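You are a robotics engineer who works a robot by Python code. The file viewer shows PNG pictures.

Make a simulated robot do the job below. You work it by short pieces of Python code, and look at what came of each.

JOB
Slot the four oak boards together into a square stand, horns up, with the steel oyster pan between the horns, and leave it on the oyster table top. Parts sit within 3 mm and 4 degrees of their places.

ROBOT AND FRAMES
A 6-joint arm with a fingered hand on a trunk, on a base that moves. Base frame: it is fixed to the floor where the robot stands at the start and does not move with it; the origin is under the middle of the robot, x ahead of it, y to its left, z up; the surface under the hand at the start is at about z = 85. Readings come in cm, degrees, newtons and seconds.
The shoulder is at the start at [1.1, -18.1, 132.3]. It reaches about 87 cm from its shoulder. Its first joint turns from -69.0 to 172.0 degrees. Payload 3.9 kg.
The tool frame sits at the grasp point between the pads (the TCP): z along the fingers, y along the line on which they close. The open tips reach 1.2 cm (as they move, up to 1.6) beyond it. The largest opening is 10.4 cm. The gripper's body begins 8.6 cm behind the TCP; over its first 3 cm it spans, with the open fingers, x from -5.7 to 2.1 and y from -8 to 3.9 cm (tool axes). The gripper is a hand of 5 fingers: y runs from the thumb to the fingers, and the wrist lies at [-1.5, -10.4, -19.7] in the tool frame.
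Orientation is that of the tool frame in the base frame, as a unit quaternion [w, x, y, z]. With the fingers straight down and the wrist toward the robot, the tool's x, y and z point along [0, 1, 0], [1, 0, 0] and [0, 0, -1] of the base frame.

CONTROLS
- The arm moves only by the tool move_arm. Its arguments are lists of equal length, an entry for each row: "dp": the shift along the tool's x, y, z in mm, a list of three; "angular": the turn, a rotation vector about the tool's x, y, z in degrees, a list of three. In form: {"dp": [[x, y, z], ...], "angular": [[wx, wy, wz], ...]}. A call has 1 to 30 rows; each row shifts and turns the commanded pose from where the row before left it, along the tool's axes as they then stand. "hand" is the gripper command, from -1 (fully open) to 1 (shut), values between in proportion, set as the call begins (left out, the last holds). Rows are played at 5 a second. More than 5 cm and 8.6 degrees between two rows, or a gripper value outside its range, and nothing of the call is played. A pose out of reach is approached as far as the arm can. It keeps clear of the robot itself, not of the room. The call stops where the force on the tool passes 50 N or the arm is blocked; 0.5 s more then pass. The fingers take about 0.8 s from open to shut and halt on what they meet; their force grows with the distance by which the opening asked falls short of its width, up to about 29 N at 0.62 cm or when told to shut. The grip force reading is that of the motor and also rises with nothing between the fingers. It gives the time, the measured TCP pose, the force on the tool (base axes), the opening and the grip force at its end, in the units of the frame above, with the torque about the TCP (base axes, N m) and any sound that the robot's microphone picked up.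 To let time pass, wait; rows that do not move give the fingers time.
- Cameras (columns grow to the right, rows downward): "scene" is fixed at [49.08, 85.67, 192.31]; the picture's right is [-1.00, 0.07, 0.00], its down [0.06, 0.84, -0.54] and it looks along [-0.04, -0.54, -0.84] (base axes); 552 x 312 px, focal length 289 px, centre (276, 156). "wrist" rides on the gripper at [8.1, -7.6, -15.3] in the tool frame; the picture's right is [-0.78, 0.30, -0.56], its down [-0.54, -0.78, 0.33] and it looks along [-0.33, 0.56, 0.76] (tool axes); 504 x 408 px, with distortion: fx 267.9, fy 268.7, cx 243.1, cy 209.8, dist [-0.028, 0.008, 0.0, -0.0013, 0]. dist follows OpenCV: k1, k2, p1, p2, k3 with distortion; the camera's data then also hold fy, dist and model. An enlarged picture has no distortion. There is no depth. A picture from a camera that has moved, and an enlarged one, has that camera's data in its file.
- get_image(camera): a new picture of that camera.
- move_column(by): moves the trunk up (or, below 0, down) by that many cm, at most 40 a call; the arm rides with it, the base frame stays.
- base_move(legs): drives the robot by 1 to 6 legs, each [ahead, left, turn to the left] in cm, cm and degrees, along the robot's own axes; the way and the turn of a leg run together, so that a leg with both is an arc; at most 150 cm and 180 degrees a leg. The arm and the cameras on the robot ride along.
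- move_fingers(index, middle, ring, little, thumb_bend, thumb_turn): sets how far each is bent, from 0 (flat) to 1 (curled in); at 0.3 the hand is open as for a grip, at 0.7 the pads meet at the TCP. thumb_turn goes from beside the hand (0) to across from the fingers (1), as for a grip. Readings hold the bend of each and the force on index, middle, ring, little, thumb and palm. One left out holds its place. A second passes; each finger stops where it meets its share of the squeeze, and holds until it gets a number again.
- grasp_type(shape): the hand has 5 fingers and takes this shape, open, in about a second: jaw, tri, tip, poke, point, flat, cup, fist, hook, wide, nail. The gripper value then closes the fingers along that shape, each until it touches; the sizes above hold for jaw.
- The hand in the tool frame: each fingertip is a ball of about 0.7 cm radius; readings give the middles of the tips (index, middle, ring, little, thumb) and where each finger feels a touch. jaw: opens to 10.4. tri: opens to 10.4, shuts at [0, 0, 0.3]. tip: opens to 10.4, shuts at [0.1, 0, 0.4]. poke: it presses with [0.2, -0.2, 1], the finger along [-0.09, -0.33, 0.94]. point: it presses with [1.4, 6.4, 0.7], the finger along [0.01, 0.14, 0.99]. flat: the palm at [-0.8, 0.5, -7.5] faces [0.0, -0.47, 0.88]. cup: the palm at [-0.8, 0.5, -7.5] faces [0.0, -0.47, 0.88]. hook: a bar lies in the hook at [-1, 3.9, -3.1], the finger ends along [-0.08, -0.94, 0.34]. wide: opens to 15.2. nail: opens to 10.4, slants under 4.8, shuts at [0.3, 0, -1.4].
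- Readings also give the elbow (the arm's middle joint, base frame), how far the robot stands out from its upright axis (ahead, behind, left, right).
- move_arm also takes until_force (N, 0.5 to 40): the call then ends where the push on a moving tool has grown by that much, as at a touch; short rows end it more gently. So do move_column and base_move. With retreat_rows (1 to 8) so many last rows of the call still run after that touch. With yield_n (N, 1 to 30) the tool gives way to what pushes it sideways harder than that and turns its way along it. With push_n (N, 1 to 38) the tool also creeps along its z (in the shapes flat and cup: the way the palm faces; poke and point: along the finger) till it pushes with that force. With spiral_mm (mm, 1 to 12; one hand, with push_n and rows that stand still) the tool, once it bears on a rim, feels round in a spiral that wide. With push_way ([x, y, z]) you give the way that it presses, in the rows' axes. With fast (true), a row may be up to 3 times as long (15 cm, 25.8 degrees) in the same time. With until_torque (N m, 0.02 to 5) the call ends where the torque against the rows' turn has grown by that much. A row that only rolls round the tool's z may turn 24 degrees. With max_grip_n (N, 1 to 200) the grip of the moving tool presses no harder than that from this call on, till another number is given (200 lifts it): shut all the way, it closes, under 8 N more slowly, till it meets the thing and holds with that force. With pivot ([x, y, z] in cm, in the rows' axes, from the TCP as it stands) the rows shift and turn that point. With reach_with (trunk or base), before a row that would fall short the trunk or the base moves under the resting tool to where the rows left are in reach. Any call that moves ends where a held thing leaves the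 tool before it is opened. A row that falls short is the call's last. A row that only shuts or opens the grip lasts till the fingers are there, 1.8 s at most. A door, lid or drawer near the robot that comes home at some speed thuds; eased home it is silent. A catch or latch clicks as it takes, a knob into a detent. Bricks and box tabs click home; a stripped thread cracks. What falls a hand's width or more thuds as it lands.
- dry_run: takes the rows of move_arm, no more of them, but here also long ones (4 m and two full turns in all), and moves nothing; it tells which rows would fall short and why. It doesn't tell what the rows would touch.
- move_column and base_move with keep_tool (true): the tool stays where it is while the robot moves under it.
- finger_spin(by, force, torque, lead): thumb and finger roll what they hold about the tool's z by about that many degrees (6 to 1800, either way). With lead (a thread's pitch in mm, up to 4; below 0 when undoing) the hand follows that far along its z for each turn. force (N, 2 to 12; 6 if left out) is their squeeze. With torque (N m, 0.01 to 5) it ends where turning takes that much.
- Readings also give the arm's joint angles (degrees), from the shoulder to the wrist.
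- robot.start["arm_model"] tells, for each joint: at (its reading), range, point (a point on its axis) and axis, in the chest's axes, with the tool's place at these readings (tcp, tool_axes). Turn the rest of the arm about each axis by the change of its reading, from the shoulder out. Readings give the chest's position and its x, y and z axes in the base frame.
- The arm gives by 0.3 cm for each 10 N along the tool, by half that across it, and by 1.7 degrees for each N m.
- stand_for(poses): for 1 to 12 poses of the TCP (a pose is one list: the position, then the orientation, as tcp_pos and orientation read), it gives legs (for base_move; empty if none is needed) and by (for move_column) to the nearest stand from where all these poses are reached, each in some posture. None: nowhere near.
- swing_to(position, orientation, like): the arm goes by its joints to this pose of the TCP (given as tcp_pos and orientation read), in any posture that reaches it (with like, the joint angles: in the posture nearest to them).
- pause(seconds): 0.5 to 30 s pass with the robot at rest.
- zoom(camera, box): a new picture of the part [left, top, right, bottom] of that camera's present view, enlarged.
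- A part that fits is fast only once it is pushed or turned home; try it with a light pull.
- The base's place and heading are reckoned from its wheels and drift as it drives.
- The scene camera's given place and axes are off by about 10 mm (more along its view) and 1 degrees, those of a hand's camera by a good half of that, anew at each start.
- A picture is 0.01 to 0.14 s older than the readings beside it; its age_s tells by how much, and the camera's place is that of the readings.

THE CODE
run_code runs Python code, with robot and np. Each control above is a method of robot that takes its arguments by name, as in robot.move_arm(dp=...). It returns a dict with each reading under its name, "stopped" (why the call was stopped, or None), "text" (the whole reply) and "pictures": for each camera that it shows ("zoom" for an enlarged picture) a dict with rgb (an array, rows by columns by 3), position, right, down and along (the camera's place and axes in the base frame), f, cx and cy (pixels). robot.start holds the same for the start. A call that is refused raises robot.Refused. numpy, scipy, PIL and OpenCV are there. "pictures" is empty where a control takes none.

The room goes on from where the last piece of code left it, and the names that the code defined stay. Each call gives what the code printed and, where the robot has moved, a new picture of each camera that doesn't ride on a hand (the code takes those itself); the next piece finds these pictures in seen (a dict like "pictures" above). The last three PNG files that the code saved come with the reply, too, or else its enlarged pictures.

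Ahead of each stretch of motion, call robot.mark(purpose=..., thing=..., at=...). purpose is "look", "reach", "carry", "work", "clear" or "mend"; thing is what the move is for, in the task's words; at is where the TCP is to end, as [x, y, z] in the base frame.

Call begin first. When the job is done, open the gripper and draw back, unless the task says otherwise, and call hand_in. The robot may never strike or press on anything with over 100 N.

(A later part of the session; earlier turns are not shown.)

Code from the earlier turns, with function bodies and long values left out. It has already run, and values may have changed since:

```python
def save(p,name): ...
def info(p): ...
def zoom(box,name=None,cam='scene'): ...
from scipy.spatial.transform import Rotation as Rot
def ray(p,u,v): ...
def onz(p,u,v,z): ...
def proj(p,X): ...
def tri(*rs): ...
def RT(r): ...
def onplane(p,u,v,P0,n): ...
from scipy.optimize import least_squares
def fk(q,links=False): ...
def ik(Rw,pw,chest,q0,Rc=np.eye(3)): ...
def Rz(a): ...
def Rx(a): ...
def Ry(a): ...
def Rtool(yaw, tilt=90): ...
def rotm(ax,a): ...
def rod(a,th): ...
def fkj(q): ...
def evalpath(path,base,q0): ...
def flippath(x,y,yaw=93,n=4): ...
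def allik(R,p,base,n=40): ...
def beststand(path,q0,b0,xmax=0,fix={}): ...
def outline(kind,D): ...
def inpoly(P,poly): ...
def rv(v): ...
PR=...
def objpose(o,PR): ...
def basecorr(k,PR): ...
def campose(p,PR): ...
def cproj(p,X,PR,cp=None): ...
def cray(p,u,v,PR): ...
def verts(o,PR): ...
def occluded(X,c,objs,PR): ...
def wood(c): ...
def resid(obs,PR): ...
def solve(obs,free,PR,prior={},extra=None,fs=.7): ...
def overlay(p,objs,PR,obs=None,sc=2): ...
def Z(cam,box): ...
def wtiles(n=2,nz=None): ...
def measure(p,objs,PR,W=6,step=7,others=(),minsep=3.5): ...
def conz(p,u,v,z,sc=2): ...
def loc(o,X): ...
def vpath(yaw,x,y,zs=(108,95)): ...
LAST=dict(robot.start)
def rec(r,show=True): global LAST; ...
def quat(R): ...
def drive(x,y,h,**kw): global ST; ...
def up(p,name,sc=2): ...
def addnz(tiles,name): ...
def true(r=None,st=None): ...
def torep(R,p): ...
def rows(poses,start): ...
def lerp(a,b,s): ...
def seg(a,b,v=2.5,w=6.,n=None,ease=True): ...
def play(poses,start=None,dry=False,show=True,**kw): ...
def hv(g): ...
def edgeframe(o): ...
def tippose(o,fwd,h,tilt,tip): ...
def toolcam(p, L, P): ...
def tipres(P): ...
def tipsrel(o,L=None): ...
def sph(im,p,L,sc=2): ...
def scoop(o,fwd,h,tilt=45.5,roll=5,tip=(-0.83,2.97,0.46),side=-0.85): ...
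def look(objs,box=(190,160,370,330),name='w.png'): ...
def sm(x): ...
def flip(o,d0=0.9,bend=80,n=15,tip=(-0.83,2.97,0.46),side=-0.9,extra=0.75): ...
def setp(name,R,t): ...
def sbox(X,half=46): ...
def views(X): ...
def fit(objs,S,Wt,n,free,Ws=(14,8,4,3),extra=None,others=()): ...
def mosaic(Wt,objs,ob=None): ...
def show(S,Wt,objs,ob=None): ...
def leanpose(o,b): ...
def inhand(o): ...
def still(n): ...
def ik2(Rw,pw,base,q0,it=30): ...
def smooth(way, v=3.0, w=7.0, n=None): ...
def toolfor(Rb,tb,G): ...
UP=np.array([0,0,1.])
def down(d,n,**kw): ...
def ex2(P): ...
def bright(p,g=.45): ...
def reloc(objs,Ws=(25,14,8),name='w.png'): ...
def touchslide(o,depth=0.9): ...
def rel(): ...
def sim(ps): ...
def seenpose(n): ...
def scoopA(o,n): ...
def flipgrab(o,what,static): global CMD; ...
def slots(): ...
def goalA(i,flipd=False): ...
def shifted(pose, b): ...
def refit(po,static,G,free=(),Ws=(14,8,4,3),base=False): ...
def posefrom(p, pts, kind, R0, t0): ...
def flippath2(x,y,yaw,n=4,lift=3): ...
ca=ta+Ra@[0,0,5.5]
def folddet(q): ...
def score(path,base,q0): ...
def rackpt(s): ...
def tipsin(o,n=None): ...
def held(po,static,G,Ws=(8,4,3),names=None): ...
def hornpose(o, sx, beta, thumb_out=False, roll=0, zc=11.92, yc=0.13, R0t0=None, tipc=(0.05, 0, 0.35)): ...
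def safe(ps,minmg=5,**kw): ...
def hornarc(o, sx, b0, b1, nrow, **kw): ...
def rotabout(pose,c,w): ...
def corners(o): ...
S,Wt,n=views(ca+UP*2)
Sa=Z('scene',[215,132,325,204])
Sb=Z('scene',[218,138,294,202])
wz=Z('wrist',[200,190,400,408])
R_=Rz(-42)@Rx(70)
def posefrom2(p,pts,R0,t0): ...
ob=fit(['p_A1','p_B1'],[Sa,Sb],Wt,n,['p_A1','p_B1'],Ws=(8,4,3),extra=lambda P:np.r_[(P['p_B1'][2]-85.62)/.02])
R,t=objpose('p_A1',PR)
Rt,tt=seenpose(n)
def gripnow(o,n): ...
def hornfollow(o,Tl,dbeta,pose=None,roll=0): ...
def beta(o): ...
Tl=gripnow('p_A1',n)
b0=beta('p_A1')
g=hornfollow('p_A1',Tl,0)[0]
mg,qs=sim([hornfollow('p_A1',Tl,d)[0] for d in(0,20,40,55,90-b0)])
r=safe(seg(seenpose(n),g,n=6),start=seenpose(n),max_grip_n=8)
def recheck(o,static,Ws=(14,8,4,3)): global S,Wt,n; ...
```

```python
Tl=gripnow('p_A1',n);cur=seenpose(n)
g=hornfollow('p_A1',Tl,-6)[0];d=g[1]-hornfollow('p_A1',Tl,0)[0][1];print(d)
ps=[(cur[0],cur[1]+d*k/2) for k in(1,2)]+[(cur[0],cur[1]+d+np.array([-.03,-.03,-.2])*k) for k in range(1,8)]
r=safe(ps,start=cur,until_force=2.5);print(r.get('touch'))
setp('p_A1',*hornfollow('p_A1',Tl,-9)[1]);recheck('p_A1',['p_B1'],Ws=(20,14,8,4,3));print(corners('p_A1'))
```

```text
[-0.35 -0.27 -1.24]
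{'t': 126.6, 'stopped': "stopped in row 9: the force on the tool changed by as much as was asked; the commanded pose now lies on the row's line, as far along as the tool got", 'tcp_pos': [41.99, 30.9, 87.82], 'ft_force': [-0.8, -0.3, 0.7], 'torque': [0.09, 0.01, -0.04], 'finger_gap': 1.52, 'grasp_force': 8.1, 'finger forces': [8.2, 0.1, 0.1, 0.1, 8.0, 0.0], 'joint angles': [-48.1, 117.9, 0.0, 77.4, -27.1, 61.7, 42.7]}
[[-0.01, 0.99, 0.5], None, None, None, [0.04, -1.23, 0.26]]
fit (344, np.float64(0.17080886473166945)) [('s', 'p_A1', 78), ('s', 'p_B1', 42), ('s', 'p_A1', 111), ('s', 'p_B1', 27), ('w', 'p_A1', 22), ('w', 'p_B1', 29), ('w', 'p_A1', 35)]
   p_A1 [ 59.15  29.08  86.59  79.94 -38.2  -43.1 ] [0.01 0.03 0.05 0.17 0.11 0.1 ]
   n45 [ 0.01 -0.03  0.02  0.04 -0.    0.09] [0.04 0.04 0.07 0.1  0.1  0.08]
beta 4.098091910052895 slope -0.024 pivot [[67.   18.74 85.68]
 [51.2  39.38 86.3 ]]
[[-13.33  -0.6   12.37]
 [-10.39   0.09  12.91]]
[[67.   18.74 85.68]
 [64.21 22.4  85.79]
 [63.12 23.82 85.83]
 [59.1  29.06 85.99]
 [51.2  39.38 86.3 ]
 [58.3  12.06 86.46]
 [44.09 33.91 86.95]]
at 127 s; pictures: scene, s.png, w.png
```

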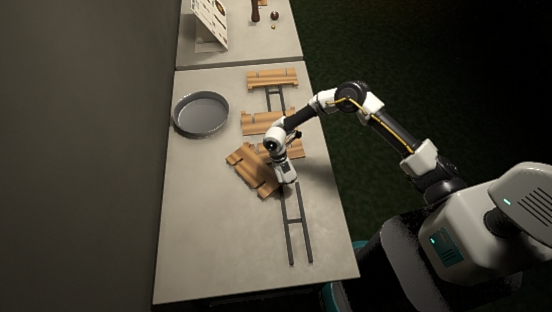

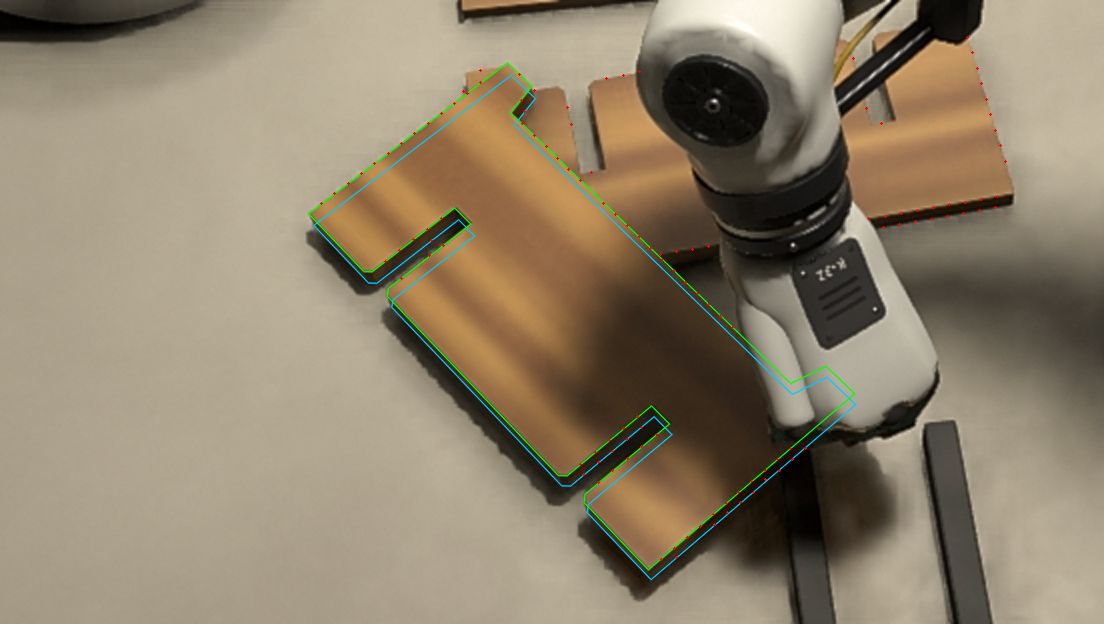

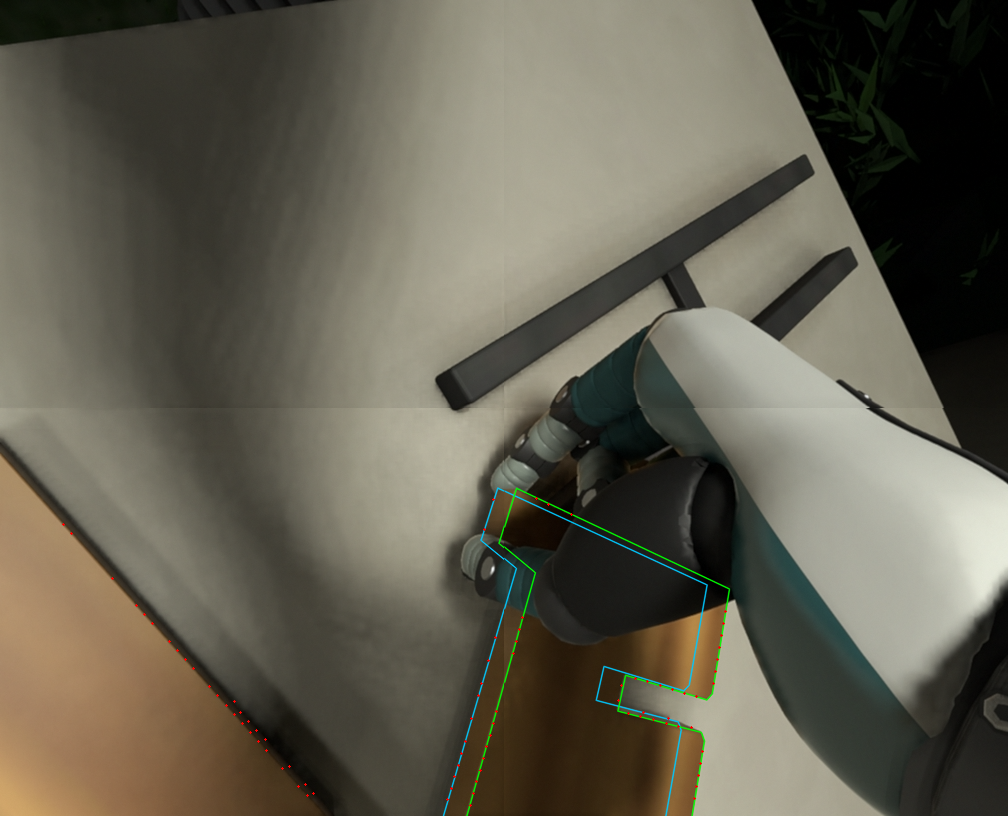

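```python
cur=true();r=play([cur,cur,(cur[0],cur[1]+UP*.2)],hand=0.15)
recheck('p_A1',['p_B1'],Ws=(20,14,8,4,3));print(corners('p_A1'))
for roll in(-30,0,30):
    p_=hornpose('p_A1',-1,0,yc=0,roll=roll)[0];print(roll,p_[0][:,2],sim([p_])[0],sim([p_])[1][0].round(0))
```

```text
{'t': 128.6, 'stopped': None, 'tcp_pos': [41.89, 30.85, 87.85], 'ft_force': [0.4, -1.5, -0.3], 'torque': [0.02, -0.02, -0.02], 'finger_gap': 4.31, 'grasp_force': 0.0, 'finger forces': [0.0, 0.0, 0.1, 0.0, 0.0, 0.1], 'joint angles': [-47.7, 117.8, 0.0, 77.4, -27.5, 61.9, 43.1]}
fit (376, np.float64(0.14609649773000122)) [('s', 'p_A1', 77), ('s', 'p_B1', 40), ('s', 'p_A1', 149), ('s', 'p_B1', 28), ('w', 'p_A1', 27), ('w', 'p_B1', 22), ('w', 'p_A1', 33)]
   p_A1 [ 59.14  29.06  86.71  81.28 -38.69 -42.88] [0.01 0.03 0.06 0.16 0.11 0.09]
   n46 [ 0.02  0.01 -0.    0.04  0.    0.09] [0.04 0.03 0.07 0.1  0.1  0.07]
beta 2.7171844907593905 slope -0.027 pivot [[67.01 18.74 85.76]
 [51.2  39.38 86.47]]
[[-14.94  -0.88  12.14]
 [ -9.18   0.58  13.  ]]
[[67.01 18.74 85.76]
 [64.21 22.39 85.89]
 [63.12 23.82 85.94]
 [59.11 29.06 86.12]
 [51.2  39.38 86.47]
 [58.29 12.05 86.28]
 [44.07 33.9  86.9 ]]
-30 [ 0.43  0.26 -0.87] 21.965731926507022 [-41.  98.   0.  76. -16.  65.  13.]
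0 [-0.01  0.02 -1.  ] 6.386777800763492 [-60. 122.   0.  65.  -8.  77.  29.]
30 [-0.44 -0.23 -0.87] -18.95659360538556 [-85. 140.   0.  33.  -2. 105.  42.]
at 129 s; pictures: scene, s.png, w.png
```

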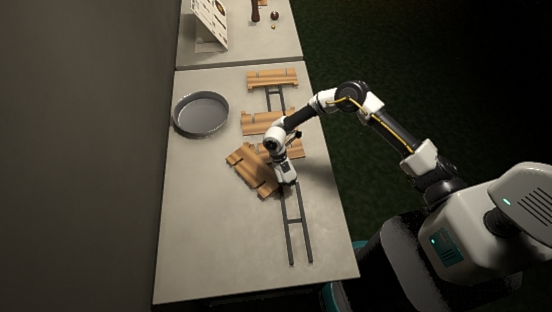

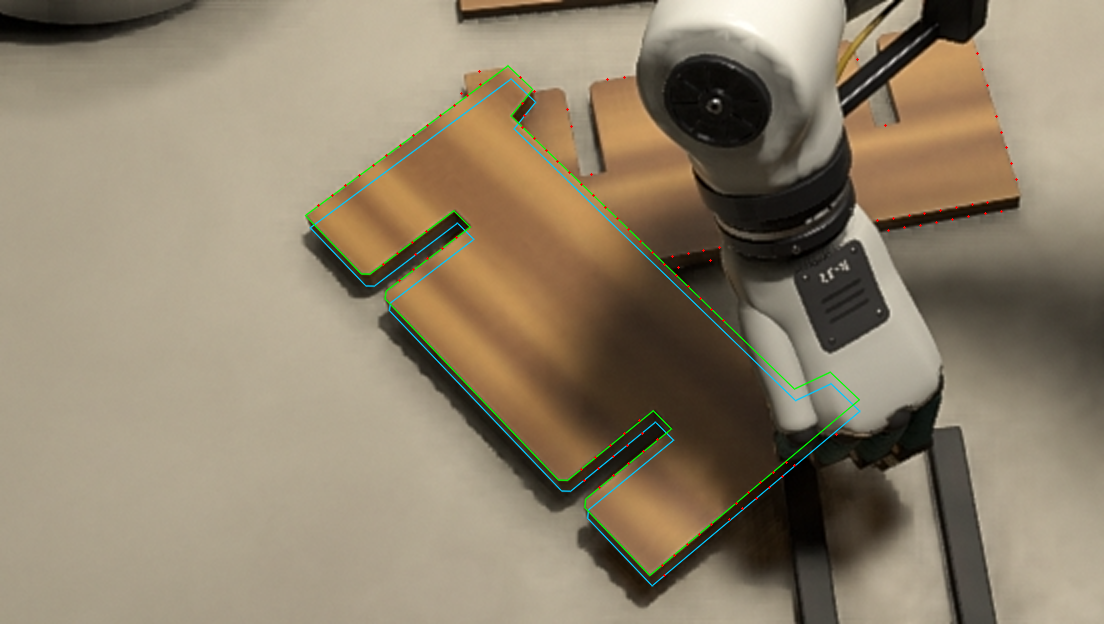

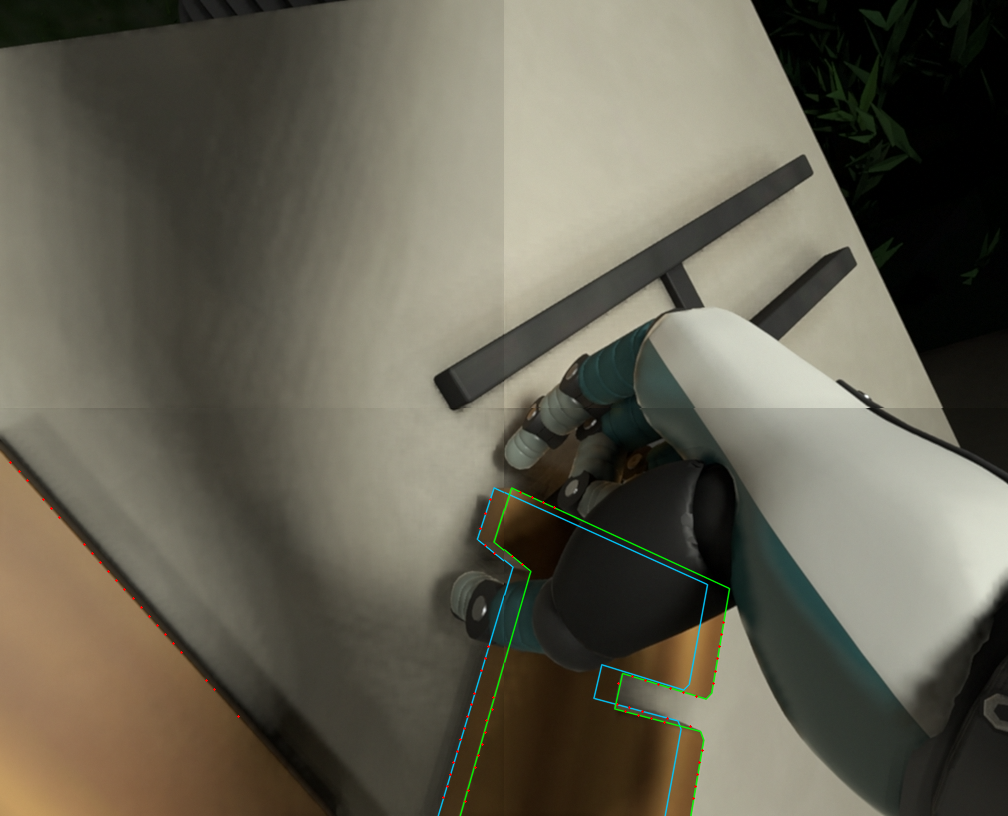

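```python
g=hornpose('p_A1',-1,0,yc=0.0,zc=11.72,roll=-40,tipc=(.04,-.08,.37))[0];cur=seenpose(n)
ps=seg(cur,g,w=7.5);r=safe(ps,start=cur,until_force=4)
S,Wt,n=views(ca);ob=fit(['p_A1','p_B1'],S,Wt,n,[],Ws=(4,3));print(tipsin('p_A1',n)[[0,4]])
cur=seenpose(n);err=g[1]-cur[1];print(err)
r=play([g],start=cur,hand=1,max_grip_n=6.5);print(r.get('touch'),r['fingertips'])
recheck('p_A1',['p_B1'],Ws=(8,4,3))
```

```text
{'t': 131.2, 'stopped': None, 'tcp_pos': [42.66, 31.07, 88.08], 'ft_force': [-0.1, 1.1, 0.4], 'torque': [0.0, -0.02, -0.03], 'finger_gap': 4.31, 'grasp_force': 0.1, 'finger forces': [0.1, 0.1, 0.0, 0.0, 0.1, 0.0], 'joint angles': [-37.4, 90.7, 0.0, 76.9, -16.4, 64.3, 5.5]}
fit (234, np.float64(0.24256269554694931)) [('s', 'p_A1', 97), ('s', 'p_B1', 63), ('w', 'p_B1', 4), ('w', 'p_A1', 35), ('w', 'p_B1', 16), ('w', 'p_A1', 19)]
   n47 [-0.06 -0.04  0.07  0.04 -0.02  0.15] [0.05 0.02 0.04 0.09 0.08 0.08]
[[-14.83   0.24  11.29]
 [ -8.89   0.31  12.1 ]]
[-0.02  0.03 -0.26]
{'t': 131.9, 'stopped': None, 'tcp_pos': [42.58, 31.07, 87.68], 'ft_force': [0.0, -0.6, 0.3], 'torque': [0.01, 0.03, -0.01], 'finger_gap': 2.63, 'grasp_force': 0.0, 'finger forces': [0.1, 0.0, 0.1, 0.0, 0.0, 0.0], 'joint angles': [-36.0, 89.1, 0.0, 77.0, -18.3, 63.9, 6.3]}
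None [[-0.01, 2.0, 0.47], [-0.85, -0.45, -4.7], [-2.53, -0.72, -5.61], [-3.62, -0.88, -6.05], [-0.04, -2.37, 0.35]]
fit (410, np.float64(0.16075256132003268)) [('s', 'p_A1', 88), ('s', 'p_B1', 50), ('s', 'p_A1', 160), ('s', 'p_B1', 35), ('w', 'p_B1', 1), ('w', 'p_A1', 30), ('w', 'p_B1', 28), ('w', 'p_A1', 18)]
   p_A1 [ 59.14  29.09  86.79  81.6  -38.85 -42.84] [0.01 0.02 0.05 0.14 0.08 0.09]
   n48 [ 0.06 -0.05  0.06 -0.01 -0.17  0.2 ] [0.06 0.03 0.06 0.1  0.09 0.09]
beta 2.372127454058848 slope -0.028 pivot [[67.01 18.77 85.83]
 [51.21 39.41 86.56]]
[[-13.8   -0.2   11.32]
 [ -9.48  -0.07  11.97]]
at 132 s; pictures: scene, s.png, w.png
```

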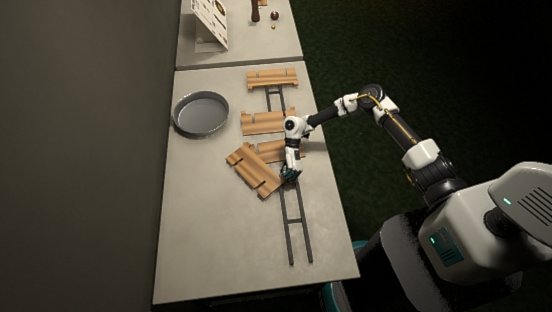

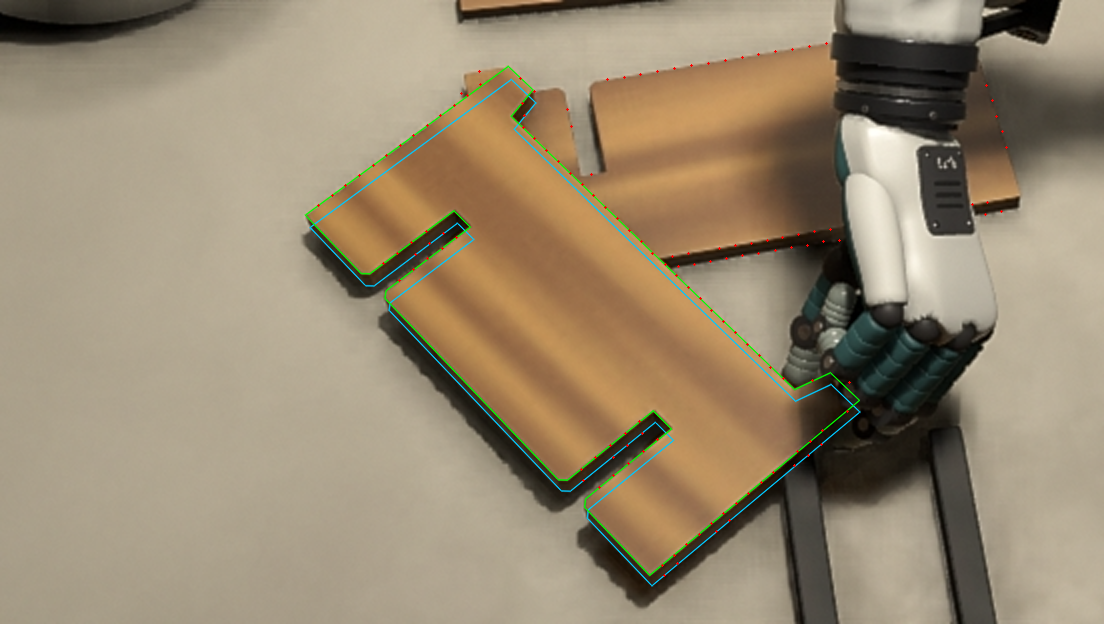

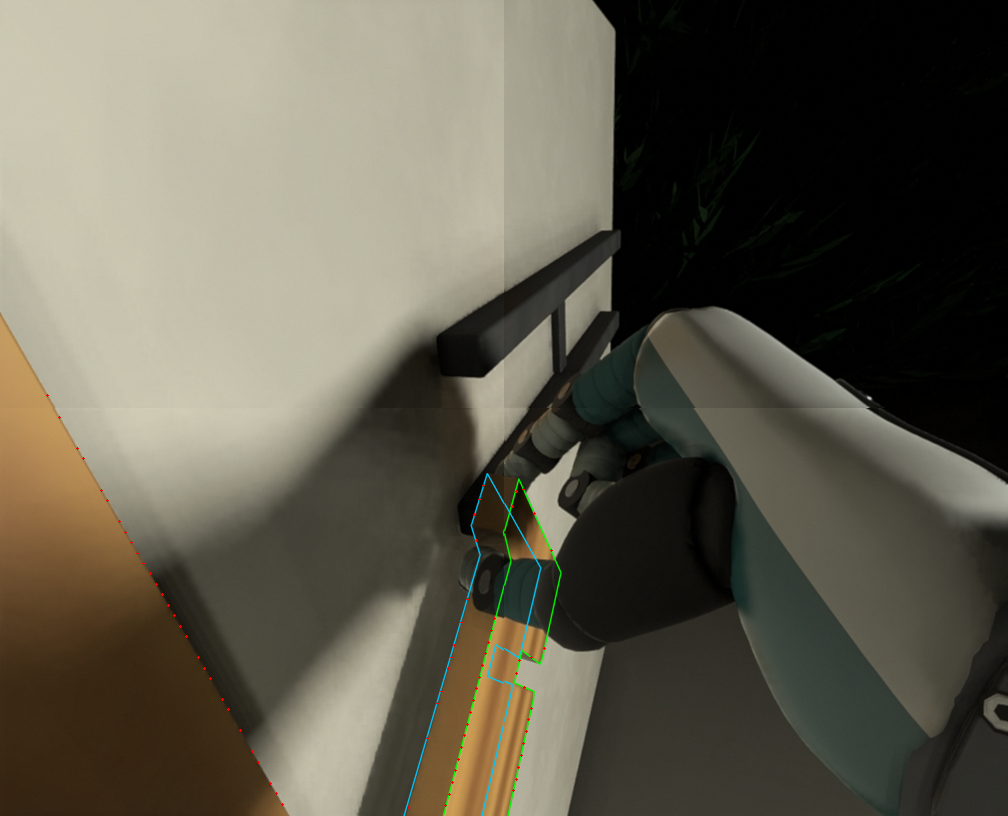

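```python
r=rec(robot.move_arm(**still(1),hand=1));print(r.get('touch'),r['fingertips'],folddet(np.array(r['joint angles'])))
recheck('p_A1',['p_B1'],Ws=(8,4,3))
Tl=gripnow('p_A1',n)
# pose once the bottom edge has landed: same pivot line on the table
R,t=objpose('p_A1',PR);yw=np.degrees(np.arctan2(R[1,0],R[0,0]));Rl=Rz(yw)@Rx(90-16);piv=(t+R@[0,-.6,0]);piv[2]=85.0;piv+=Rz(yw)@np.array([0,-.1,0]);LAND=(Rl,piv-Rl@np.array([0,-.6,0]))
def rollf(b): return -40+36*(b-2)/88
path=[hornfollow('p_A1',Tl,b-16,pose=LAND,roll=rollf(b))[0] for b in(16,30,45,60,75,90)]
mg,qs=sim(path);print(mg,np.array(qs).round(0),[round(folddet(q)) for q in qs]);print(np.array([p[1] for p in path]),seenpose(n)[1])
```

```text
{'t': 132.9, 'stopped': None, 'tcp_pos': [42.63, 31.12, 87.65], 'ft_force': [-1.0, 0.7, 0.0], 'torque': [0.01, 0.02, 0.0], 'finger_gap': 1.62, 'grasp_force': 2.8, 'finger forces': [6.6, 0.0, 0.0, 0.1, 6.8, 0.0], 'joint angles': [-36.8, 89.7, 0.0, 77.2, -17.2, 63.6, 5.6]}
[[-0.02, 1.0, 0.47], None, None, None, [0.03, -1.41, 0.43]] [[0.12, 1.41, 0.44], [-0.86, -0.32, -5.03], [-2.44, -0.64, -5.86], [-3.58, -0.72, -6.45], [0.13, -1.89, 0.27]] 5.3857037293629135
fit (408, np.float64(0.15368138705597367)) [('s', 'p_A1', 86), ('s', 'p_B1', 49), ('s', 'p_A1', 163), ('s', 'p_B1', 32), ('w', 'p_B1', 1), ('w', 'p_A1', 30), ('w', 'p_B1', 27), ('w', 'p_A1', 20)]
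   p_A1 [ 59.28  29.08  86.78  81.62 -38.55 -42.6 ] [0.01 0.02 0.05 0.14 0.07 0.09]
   n49 [ 0.03 -0.05  0.04  0.02 -0.12  0.18] [0.05 0.03 0.06 0.11 0.1  0.09]
beta 2.4519359604920865 slope -0.028 pivot [[67.21 18.8  85.82]
 [51.29 39.35 86.54]]
[[-13.43  -0.31  11.48]
 [-10.18  -0.18  12.08]]
-13.571586732668074 [[-24.  86.   0.  79. -38.  64.  24.]
 [-22.  92.   0.  80. -40.  66.  31.]
 [-31. 106.   0.  81. -29.  63.  31.]
 [-38. 119.   0.  78. -20.  65.  30.]
 [-45. 129.   0.  72. -12.  70.  30.]
 [-53. 139.   0.  62.  -6.  77.  30.]] [2, 6, 15, 23, 30, 33]
[[42.86 31.48 88.91]
 [43.83 32.24 91.53]
 [45.39 33.46 93.92]
 [47.39 35.01 95.73]
 [49.69 36.79 96.82]
 [52.14 38.69 97.13]] [42.51 31.32 87.72]
at 133 s; pictures: scene, s.png, w.png
```

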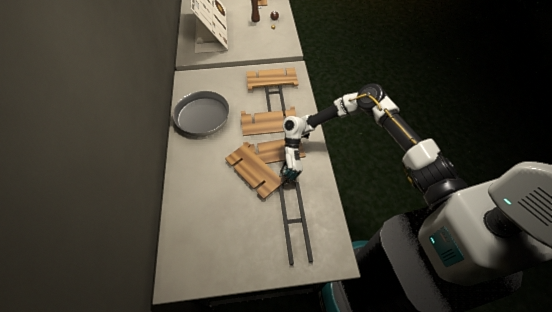

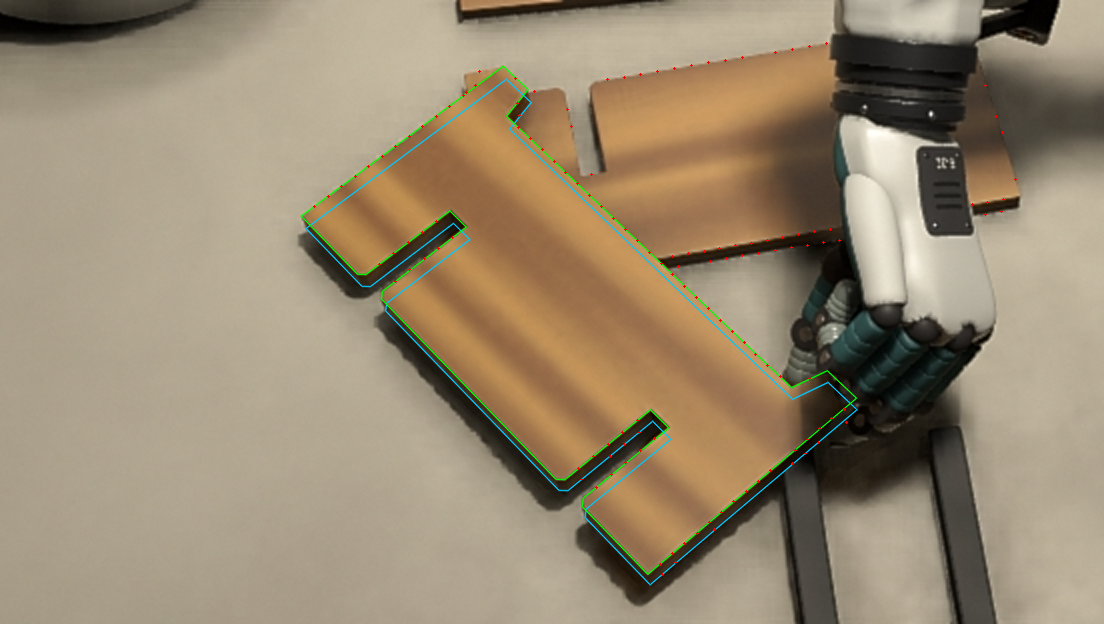

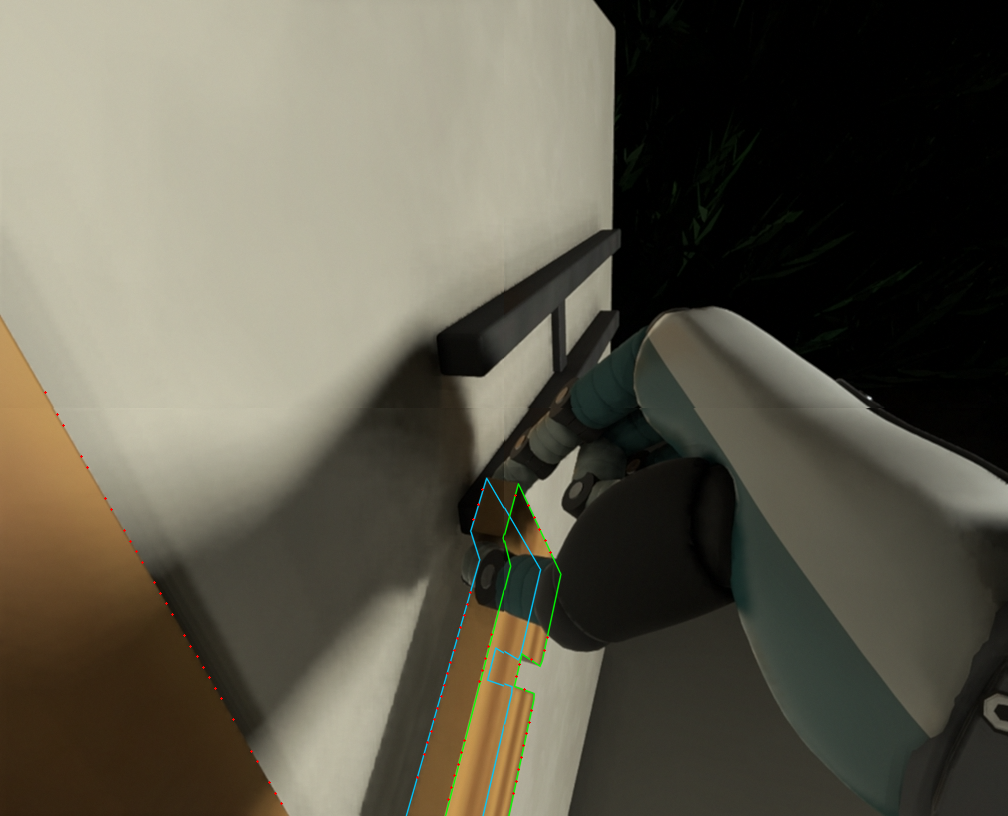

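```python
def rollf(b): return np.interp(b,[2,16,35,90],[-40,-27,-18,-5])
cur=seenpose(n);k16=hornfollow('p_A1',Tl,0,pose=LAND,roll=rollf(16))[0]
ps=seg(cur,k16,n=3,ease=False)+[hornfollow('p_A1',Tl,b-16,pose=LAND,roll=rollf(b))[0] for b in(22,28,32,35)]
r=safe(ps,start=cur,minmg=3);print(r.get('touch'),r['fingertips'])
setp('p_A1',*hornfollow('p_A1',Tl,35-16,pose=LAND)[1]);recheck('p_A1',['p_B1'],Ws=(20,14,8,4,3))
```

```text
{'t': 135.0, 'stopped': None, 'tcp_pos': [44.46, 32.44, 92.45], 'ft_force': [0.4, 0.7, -1.2], 'torque': [0.02, 0.05, 0.0], 'finger_gap': 1.6, 'grasp_force': 6.9, 'finger forces': [6.5, 0.0, 0.0, 0.1, 5.9, 0.0], 'joint angles': [-35.4, 108.1, 0.0, 79.6, -27.2, 63.7, 32.7]}
[[0.01, 0.9, 0.56], None, None, None, [0.06, -1.32, 0.31]] [[-0.08, 1.36, 0.44], [-0.79, -0.2, -5.82], [-2.61, -0.4, -6.53], [-3.71, -0.53, -7.06], [0.13, -1.89, 0.27]]
fit (363, np.float64(0.14641188164147323)) [('s', 'p_A1', 86), ('s', 'p_B1', 44), ('s', 'p_A1', 162), ('s', 'p_B1', 15), ('w', 'p_A1', 52), ('w', 'p_A1', 4)]
   p_A1 [ 59.52  29.14  85.56  52.65 -25.36 -47.97] [0.01 0.04 0.07 0.13 0.09 0.08]
   n50 [ 0.01 -0.01 -0.02 -0.02  0.04 -0.02] [0.06 0.07 0.07 0.11 0.09 0.1 ]
beta 33.44391486623561 slope -0.007 pivot [[67.22 18.67 84.97]
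 [51.28 39.21 85.16]]
[[-13.37  -0.05  11.3 ]
 [-10.22   0.05  12.16]]
at 135 s; pictures: scene, s.png, w.png
```

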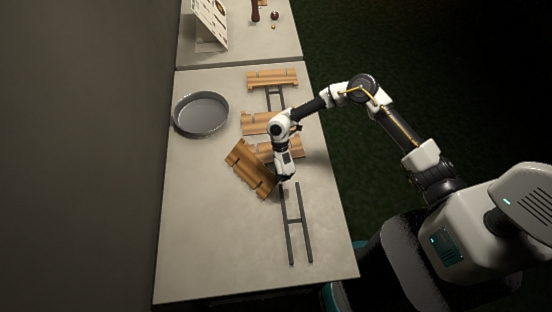

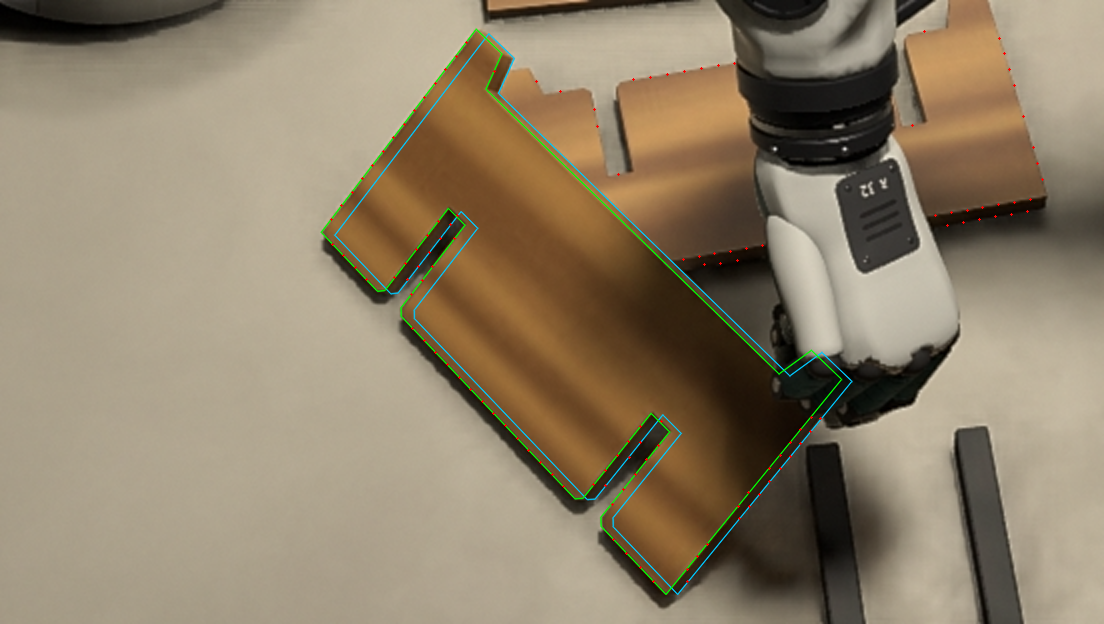

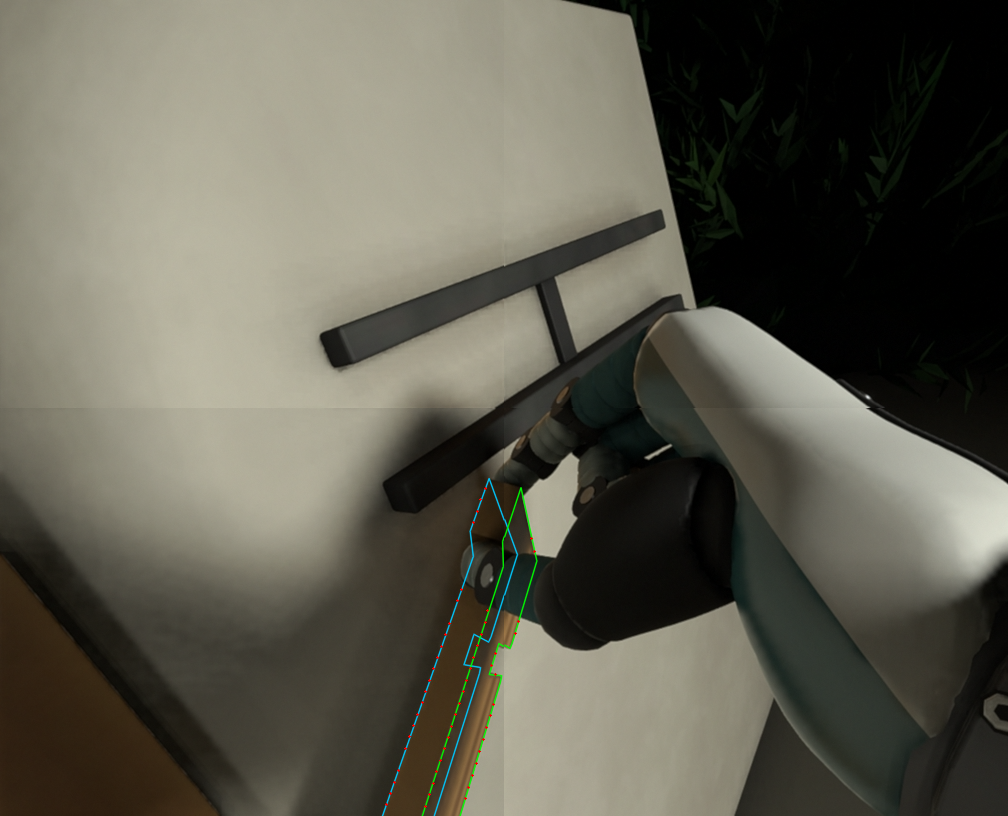

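```python
def levelled(o):
    R,t=objpose(o,PR);yw=np.degrees(np.arctan2(R[1,0],R[0,0]));b=beta(o);Rl=Rz(yw)@Rx(90-b);piv=t+R@[0,-.6,0];piv[2]=min(corners(o)[[0,4],2].min(),85.03)-.03
    return (Rl,piv-Rl@np.array([0,-.6,0])),b
def hornto(o,b1,nrow,rollf,Tl=None,**kw):
    Tl=gripnow(o,n) if Tl is None else Tl;pose,b0=levelled(o);bs=[b0+(b1-b0)*(.6*u+.4*sm(u)) for u in np.arange(1,nrow+1)/nrow]
    A=[hornfollow(o,Tl,b-b0,pose=pose,roll=rollf(b)) for b in bs]
    r=safe([a[0] for a in A],start=seenpose(n),minmg=3,**kw);print(r.get('touch'));setp(o,*A[-1][1])
TL=np.array([[-13.4,-.05,11.45],[-10.2,.05,12.05]])
hornto('p_A1',68,7,rollf,TL);recheck('p_A1',['p_B1'],Ws=(20,14,8,4,3))
```

```text
{'t': 137.1, 'stopped': None, 'tcp_pos': [48.84, 35.77, 96.53], 'ft_force': [-0.3, 0.6, -0.6], 'torque': [0.0, 0.01, -0.03], 'finger_gap': 1.58, 'grasp_force': 6.7, 'finger forces': [6.0, 0.0, 0.0, 0.0, 5.7, 0.0], 'joint angles': [-43.6, 126.9, 0.0, 73.7, -14.7, 67.7, 32.2]}
[[0.0, 0.87, 0.42], None, None, None, [0.12, -1.3, 0.44]]
fit (391, np.float64(0.23244197751201057)) [('s', 'p_A1', 99), ('s', 'p_B1', 55), ('s', 'p_A1', 123), ('s', 'p_B1', 28), ('w', 'p_A1', 68), ('w', 'p_B1', 15), ('w', 'p_A1', 3)]
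   p_A1 [ 60.03  29.2   85.2   22.54 -11.24 -52.21] [0.01 0.04 0.06 0.12 0.11 0.06]
   n51 [0.01 0.03 0.   0.02 0.02 0.12] [0.05 0.04 0.08 0.09 0.09 0.09]
beta 65.69042474100283 slope -0.0 pivot [[67.41 18.49 84.96]
 [51.78 39.26 84.96]]
[[-13.51   0.06  11.68]
 [-10.34   0.08  12.47]]
at 137 s; pictures: scene, s.png, w.png
```

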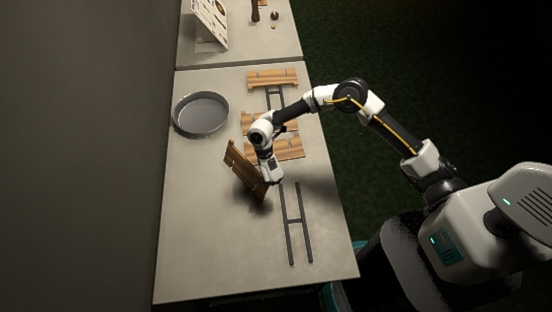

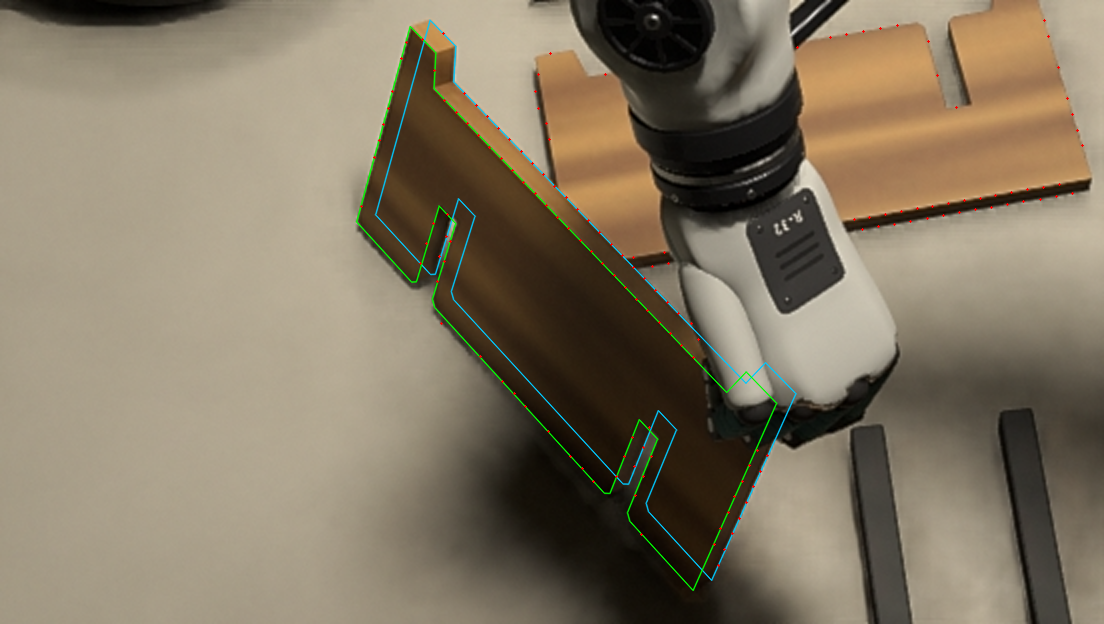

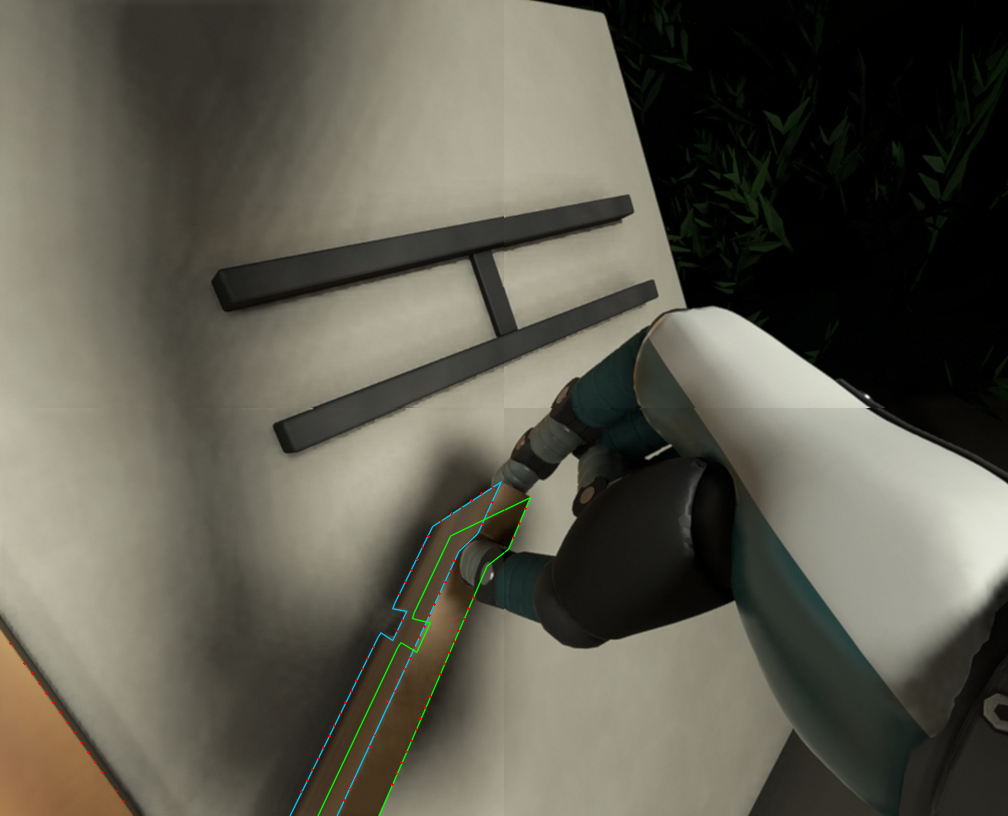

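```python
TL=np.array([[-13.5,.06,11.62],[-10.34,.08,12.30]])
hornto('p_A1',90,6,rollf,TL);recheck('p_A1',['p_B1'],Ws=(20,14,8,4,3))
```

```text
{'t': 138.7, 'stopped': None, 'tcp_pos': [53.11, 38.75, 97.31], 'ft_force': [0.8, -0.9, 0.7], 'torque': [-0.01, 0.0, 0.0], 'finger_gap': 1.58, 'grasp_force': 6.2, 'finger forces': [6.0, 0.1, 0.0, 0.0, 7.3, 0.0], 'joint angles': [-53.0, 139.1, 0.0, 62.7, -5.0, 73.3, 32.9]}
[[0.11, 0.85, 0.47], None, None, None, [0.11, -1.38, 0.38]]
fit (311, np.float64(0.25989483090823917)) [('s', 'p_A1', 66), ('s', 'p_B1', 54), ('s', 'p_A1', 67), ('s', 'p_B1', 36), ('w', 'p_A1', 79), ('w', 'p_B1', 6), ('w', 'p_A1', 3)]
   p_A1 [ 60.73  29.44  85.17   4.26  -2.33 -55.9 ] [0.02 0.04 0.06 0.15 0.18 0.06]
   n52 [-0.02 -0.02  0.01 -0.01  0.08 -0.04] [0.04 0.05 0.08 0.09 0.09 0.09]
beta 85.33638399458003 slope 0.001 pivot [[67.52 18.33 85.13]
 [52.96 39.87 85.11]]
[[-13.38  -0.19  11.52]
 [-10.27  -0.13  12.34]]
at 139 s; pictures: scene, s.png, w.png
```

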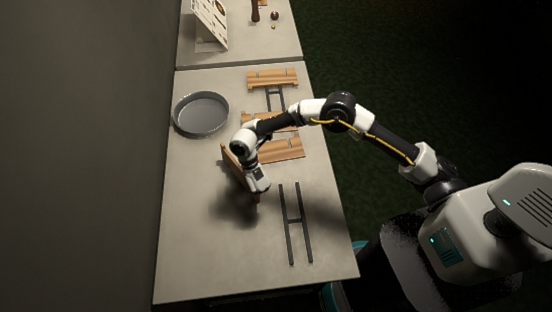

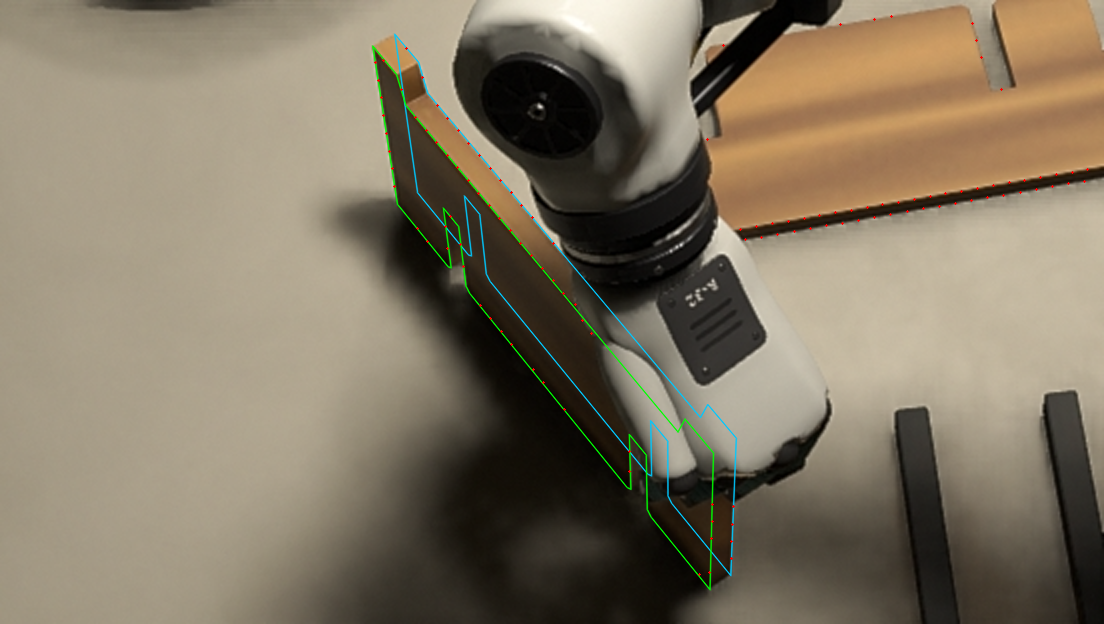

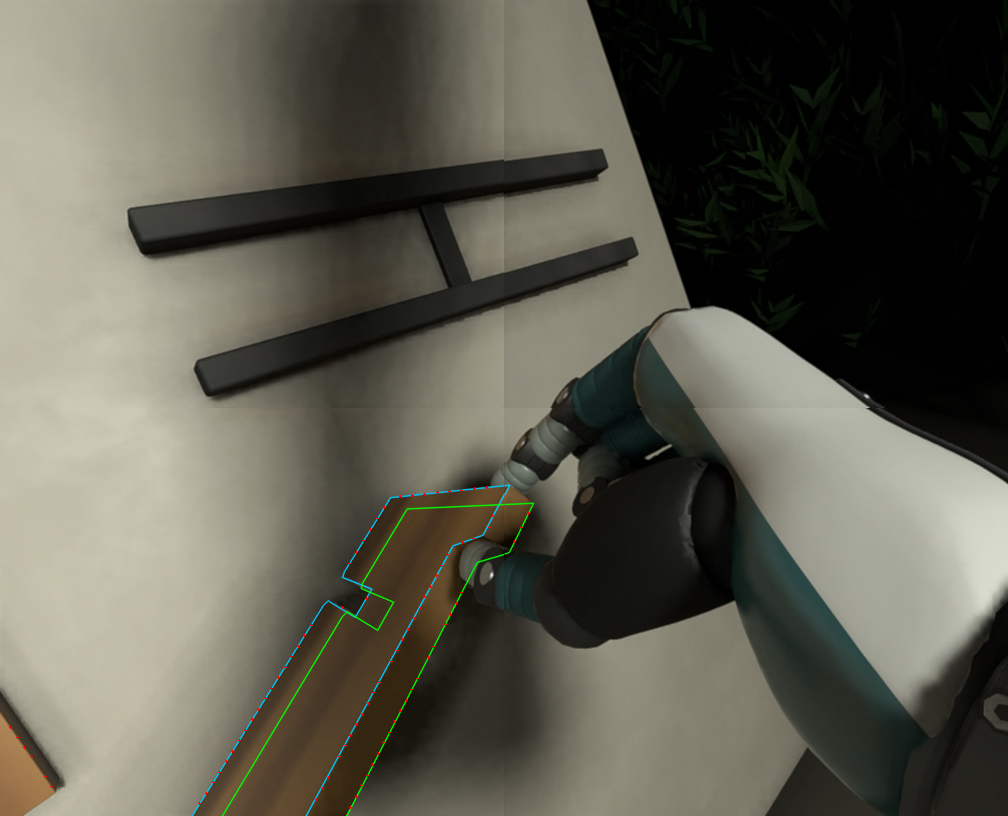

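```python
R,t=objpose('p_A1',PR);f=R[:,1].copy();f[2]=0;f/=np.linalg.norm(f);cur=seenpose(n)
r=safe([(cur[0],cur[1]+f*d-UP*z) for d,z in((.2,.08),(.55,.12),(.9,.14),(1.05,.14))],start=cur,minmg=3);print(r.get('touch'))
setp('p_A1',R@Rx(-4),t);recheck('p_A1',['p_B1'],Ws=(14,8,4,3))
```

```text
{'t': 139.8, 'stopped': None, 'tcp_pos': [53.92, 39.4, 97.13], 'ft_force': [-0.2, -1.3, 4.3], 'torque': [-0.03, 0.04, -0.01], 'finger_gap': 1.62, 'grasp_force': 6.4, 'finger forces': [6.3, 0.0, 0.0, 0.0, 8.0, 0.0], 'joint angles': [-54.8, 140.6, 0.0, 60.7, -3.0, 73.9, 32.5]}
[[0.1, 0.81, 0.55], None, None, None, [0.06, -1.35, 0.37]]
fit (303, np.float64(0.23558337480419578)) [('s', 'p_A1', 59), ('s', 'p_B1', 54), ('s', 'p_A1', 69), ('s', 'p_B1', 35), ('w', 'p_A1', 83), ('w', 'p_A1', 3)]
   p_A1 [ 60.73  29.29  84.96  -0.3    0.02 -55.88] [0.02 0.06 0.08 0.14 0.18 0.06]
   n53 [-0.02 -0.1   0.05 -0.08 -0.03  0.01] [0.05 0.07 0.08 0.1  0.09 0.09]
beta 90.26208867165376 slope 0.002 pivot [[67.53 18.2  84.99]
 [52.94 39.72 84.94]]
[[-13.44  -0.18  11.55]
 [-10.29  -0.05  12.37]]
at 140 s; pictures: scene, s.png, w.png
```

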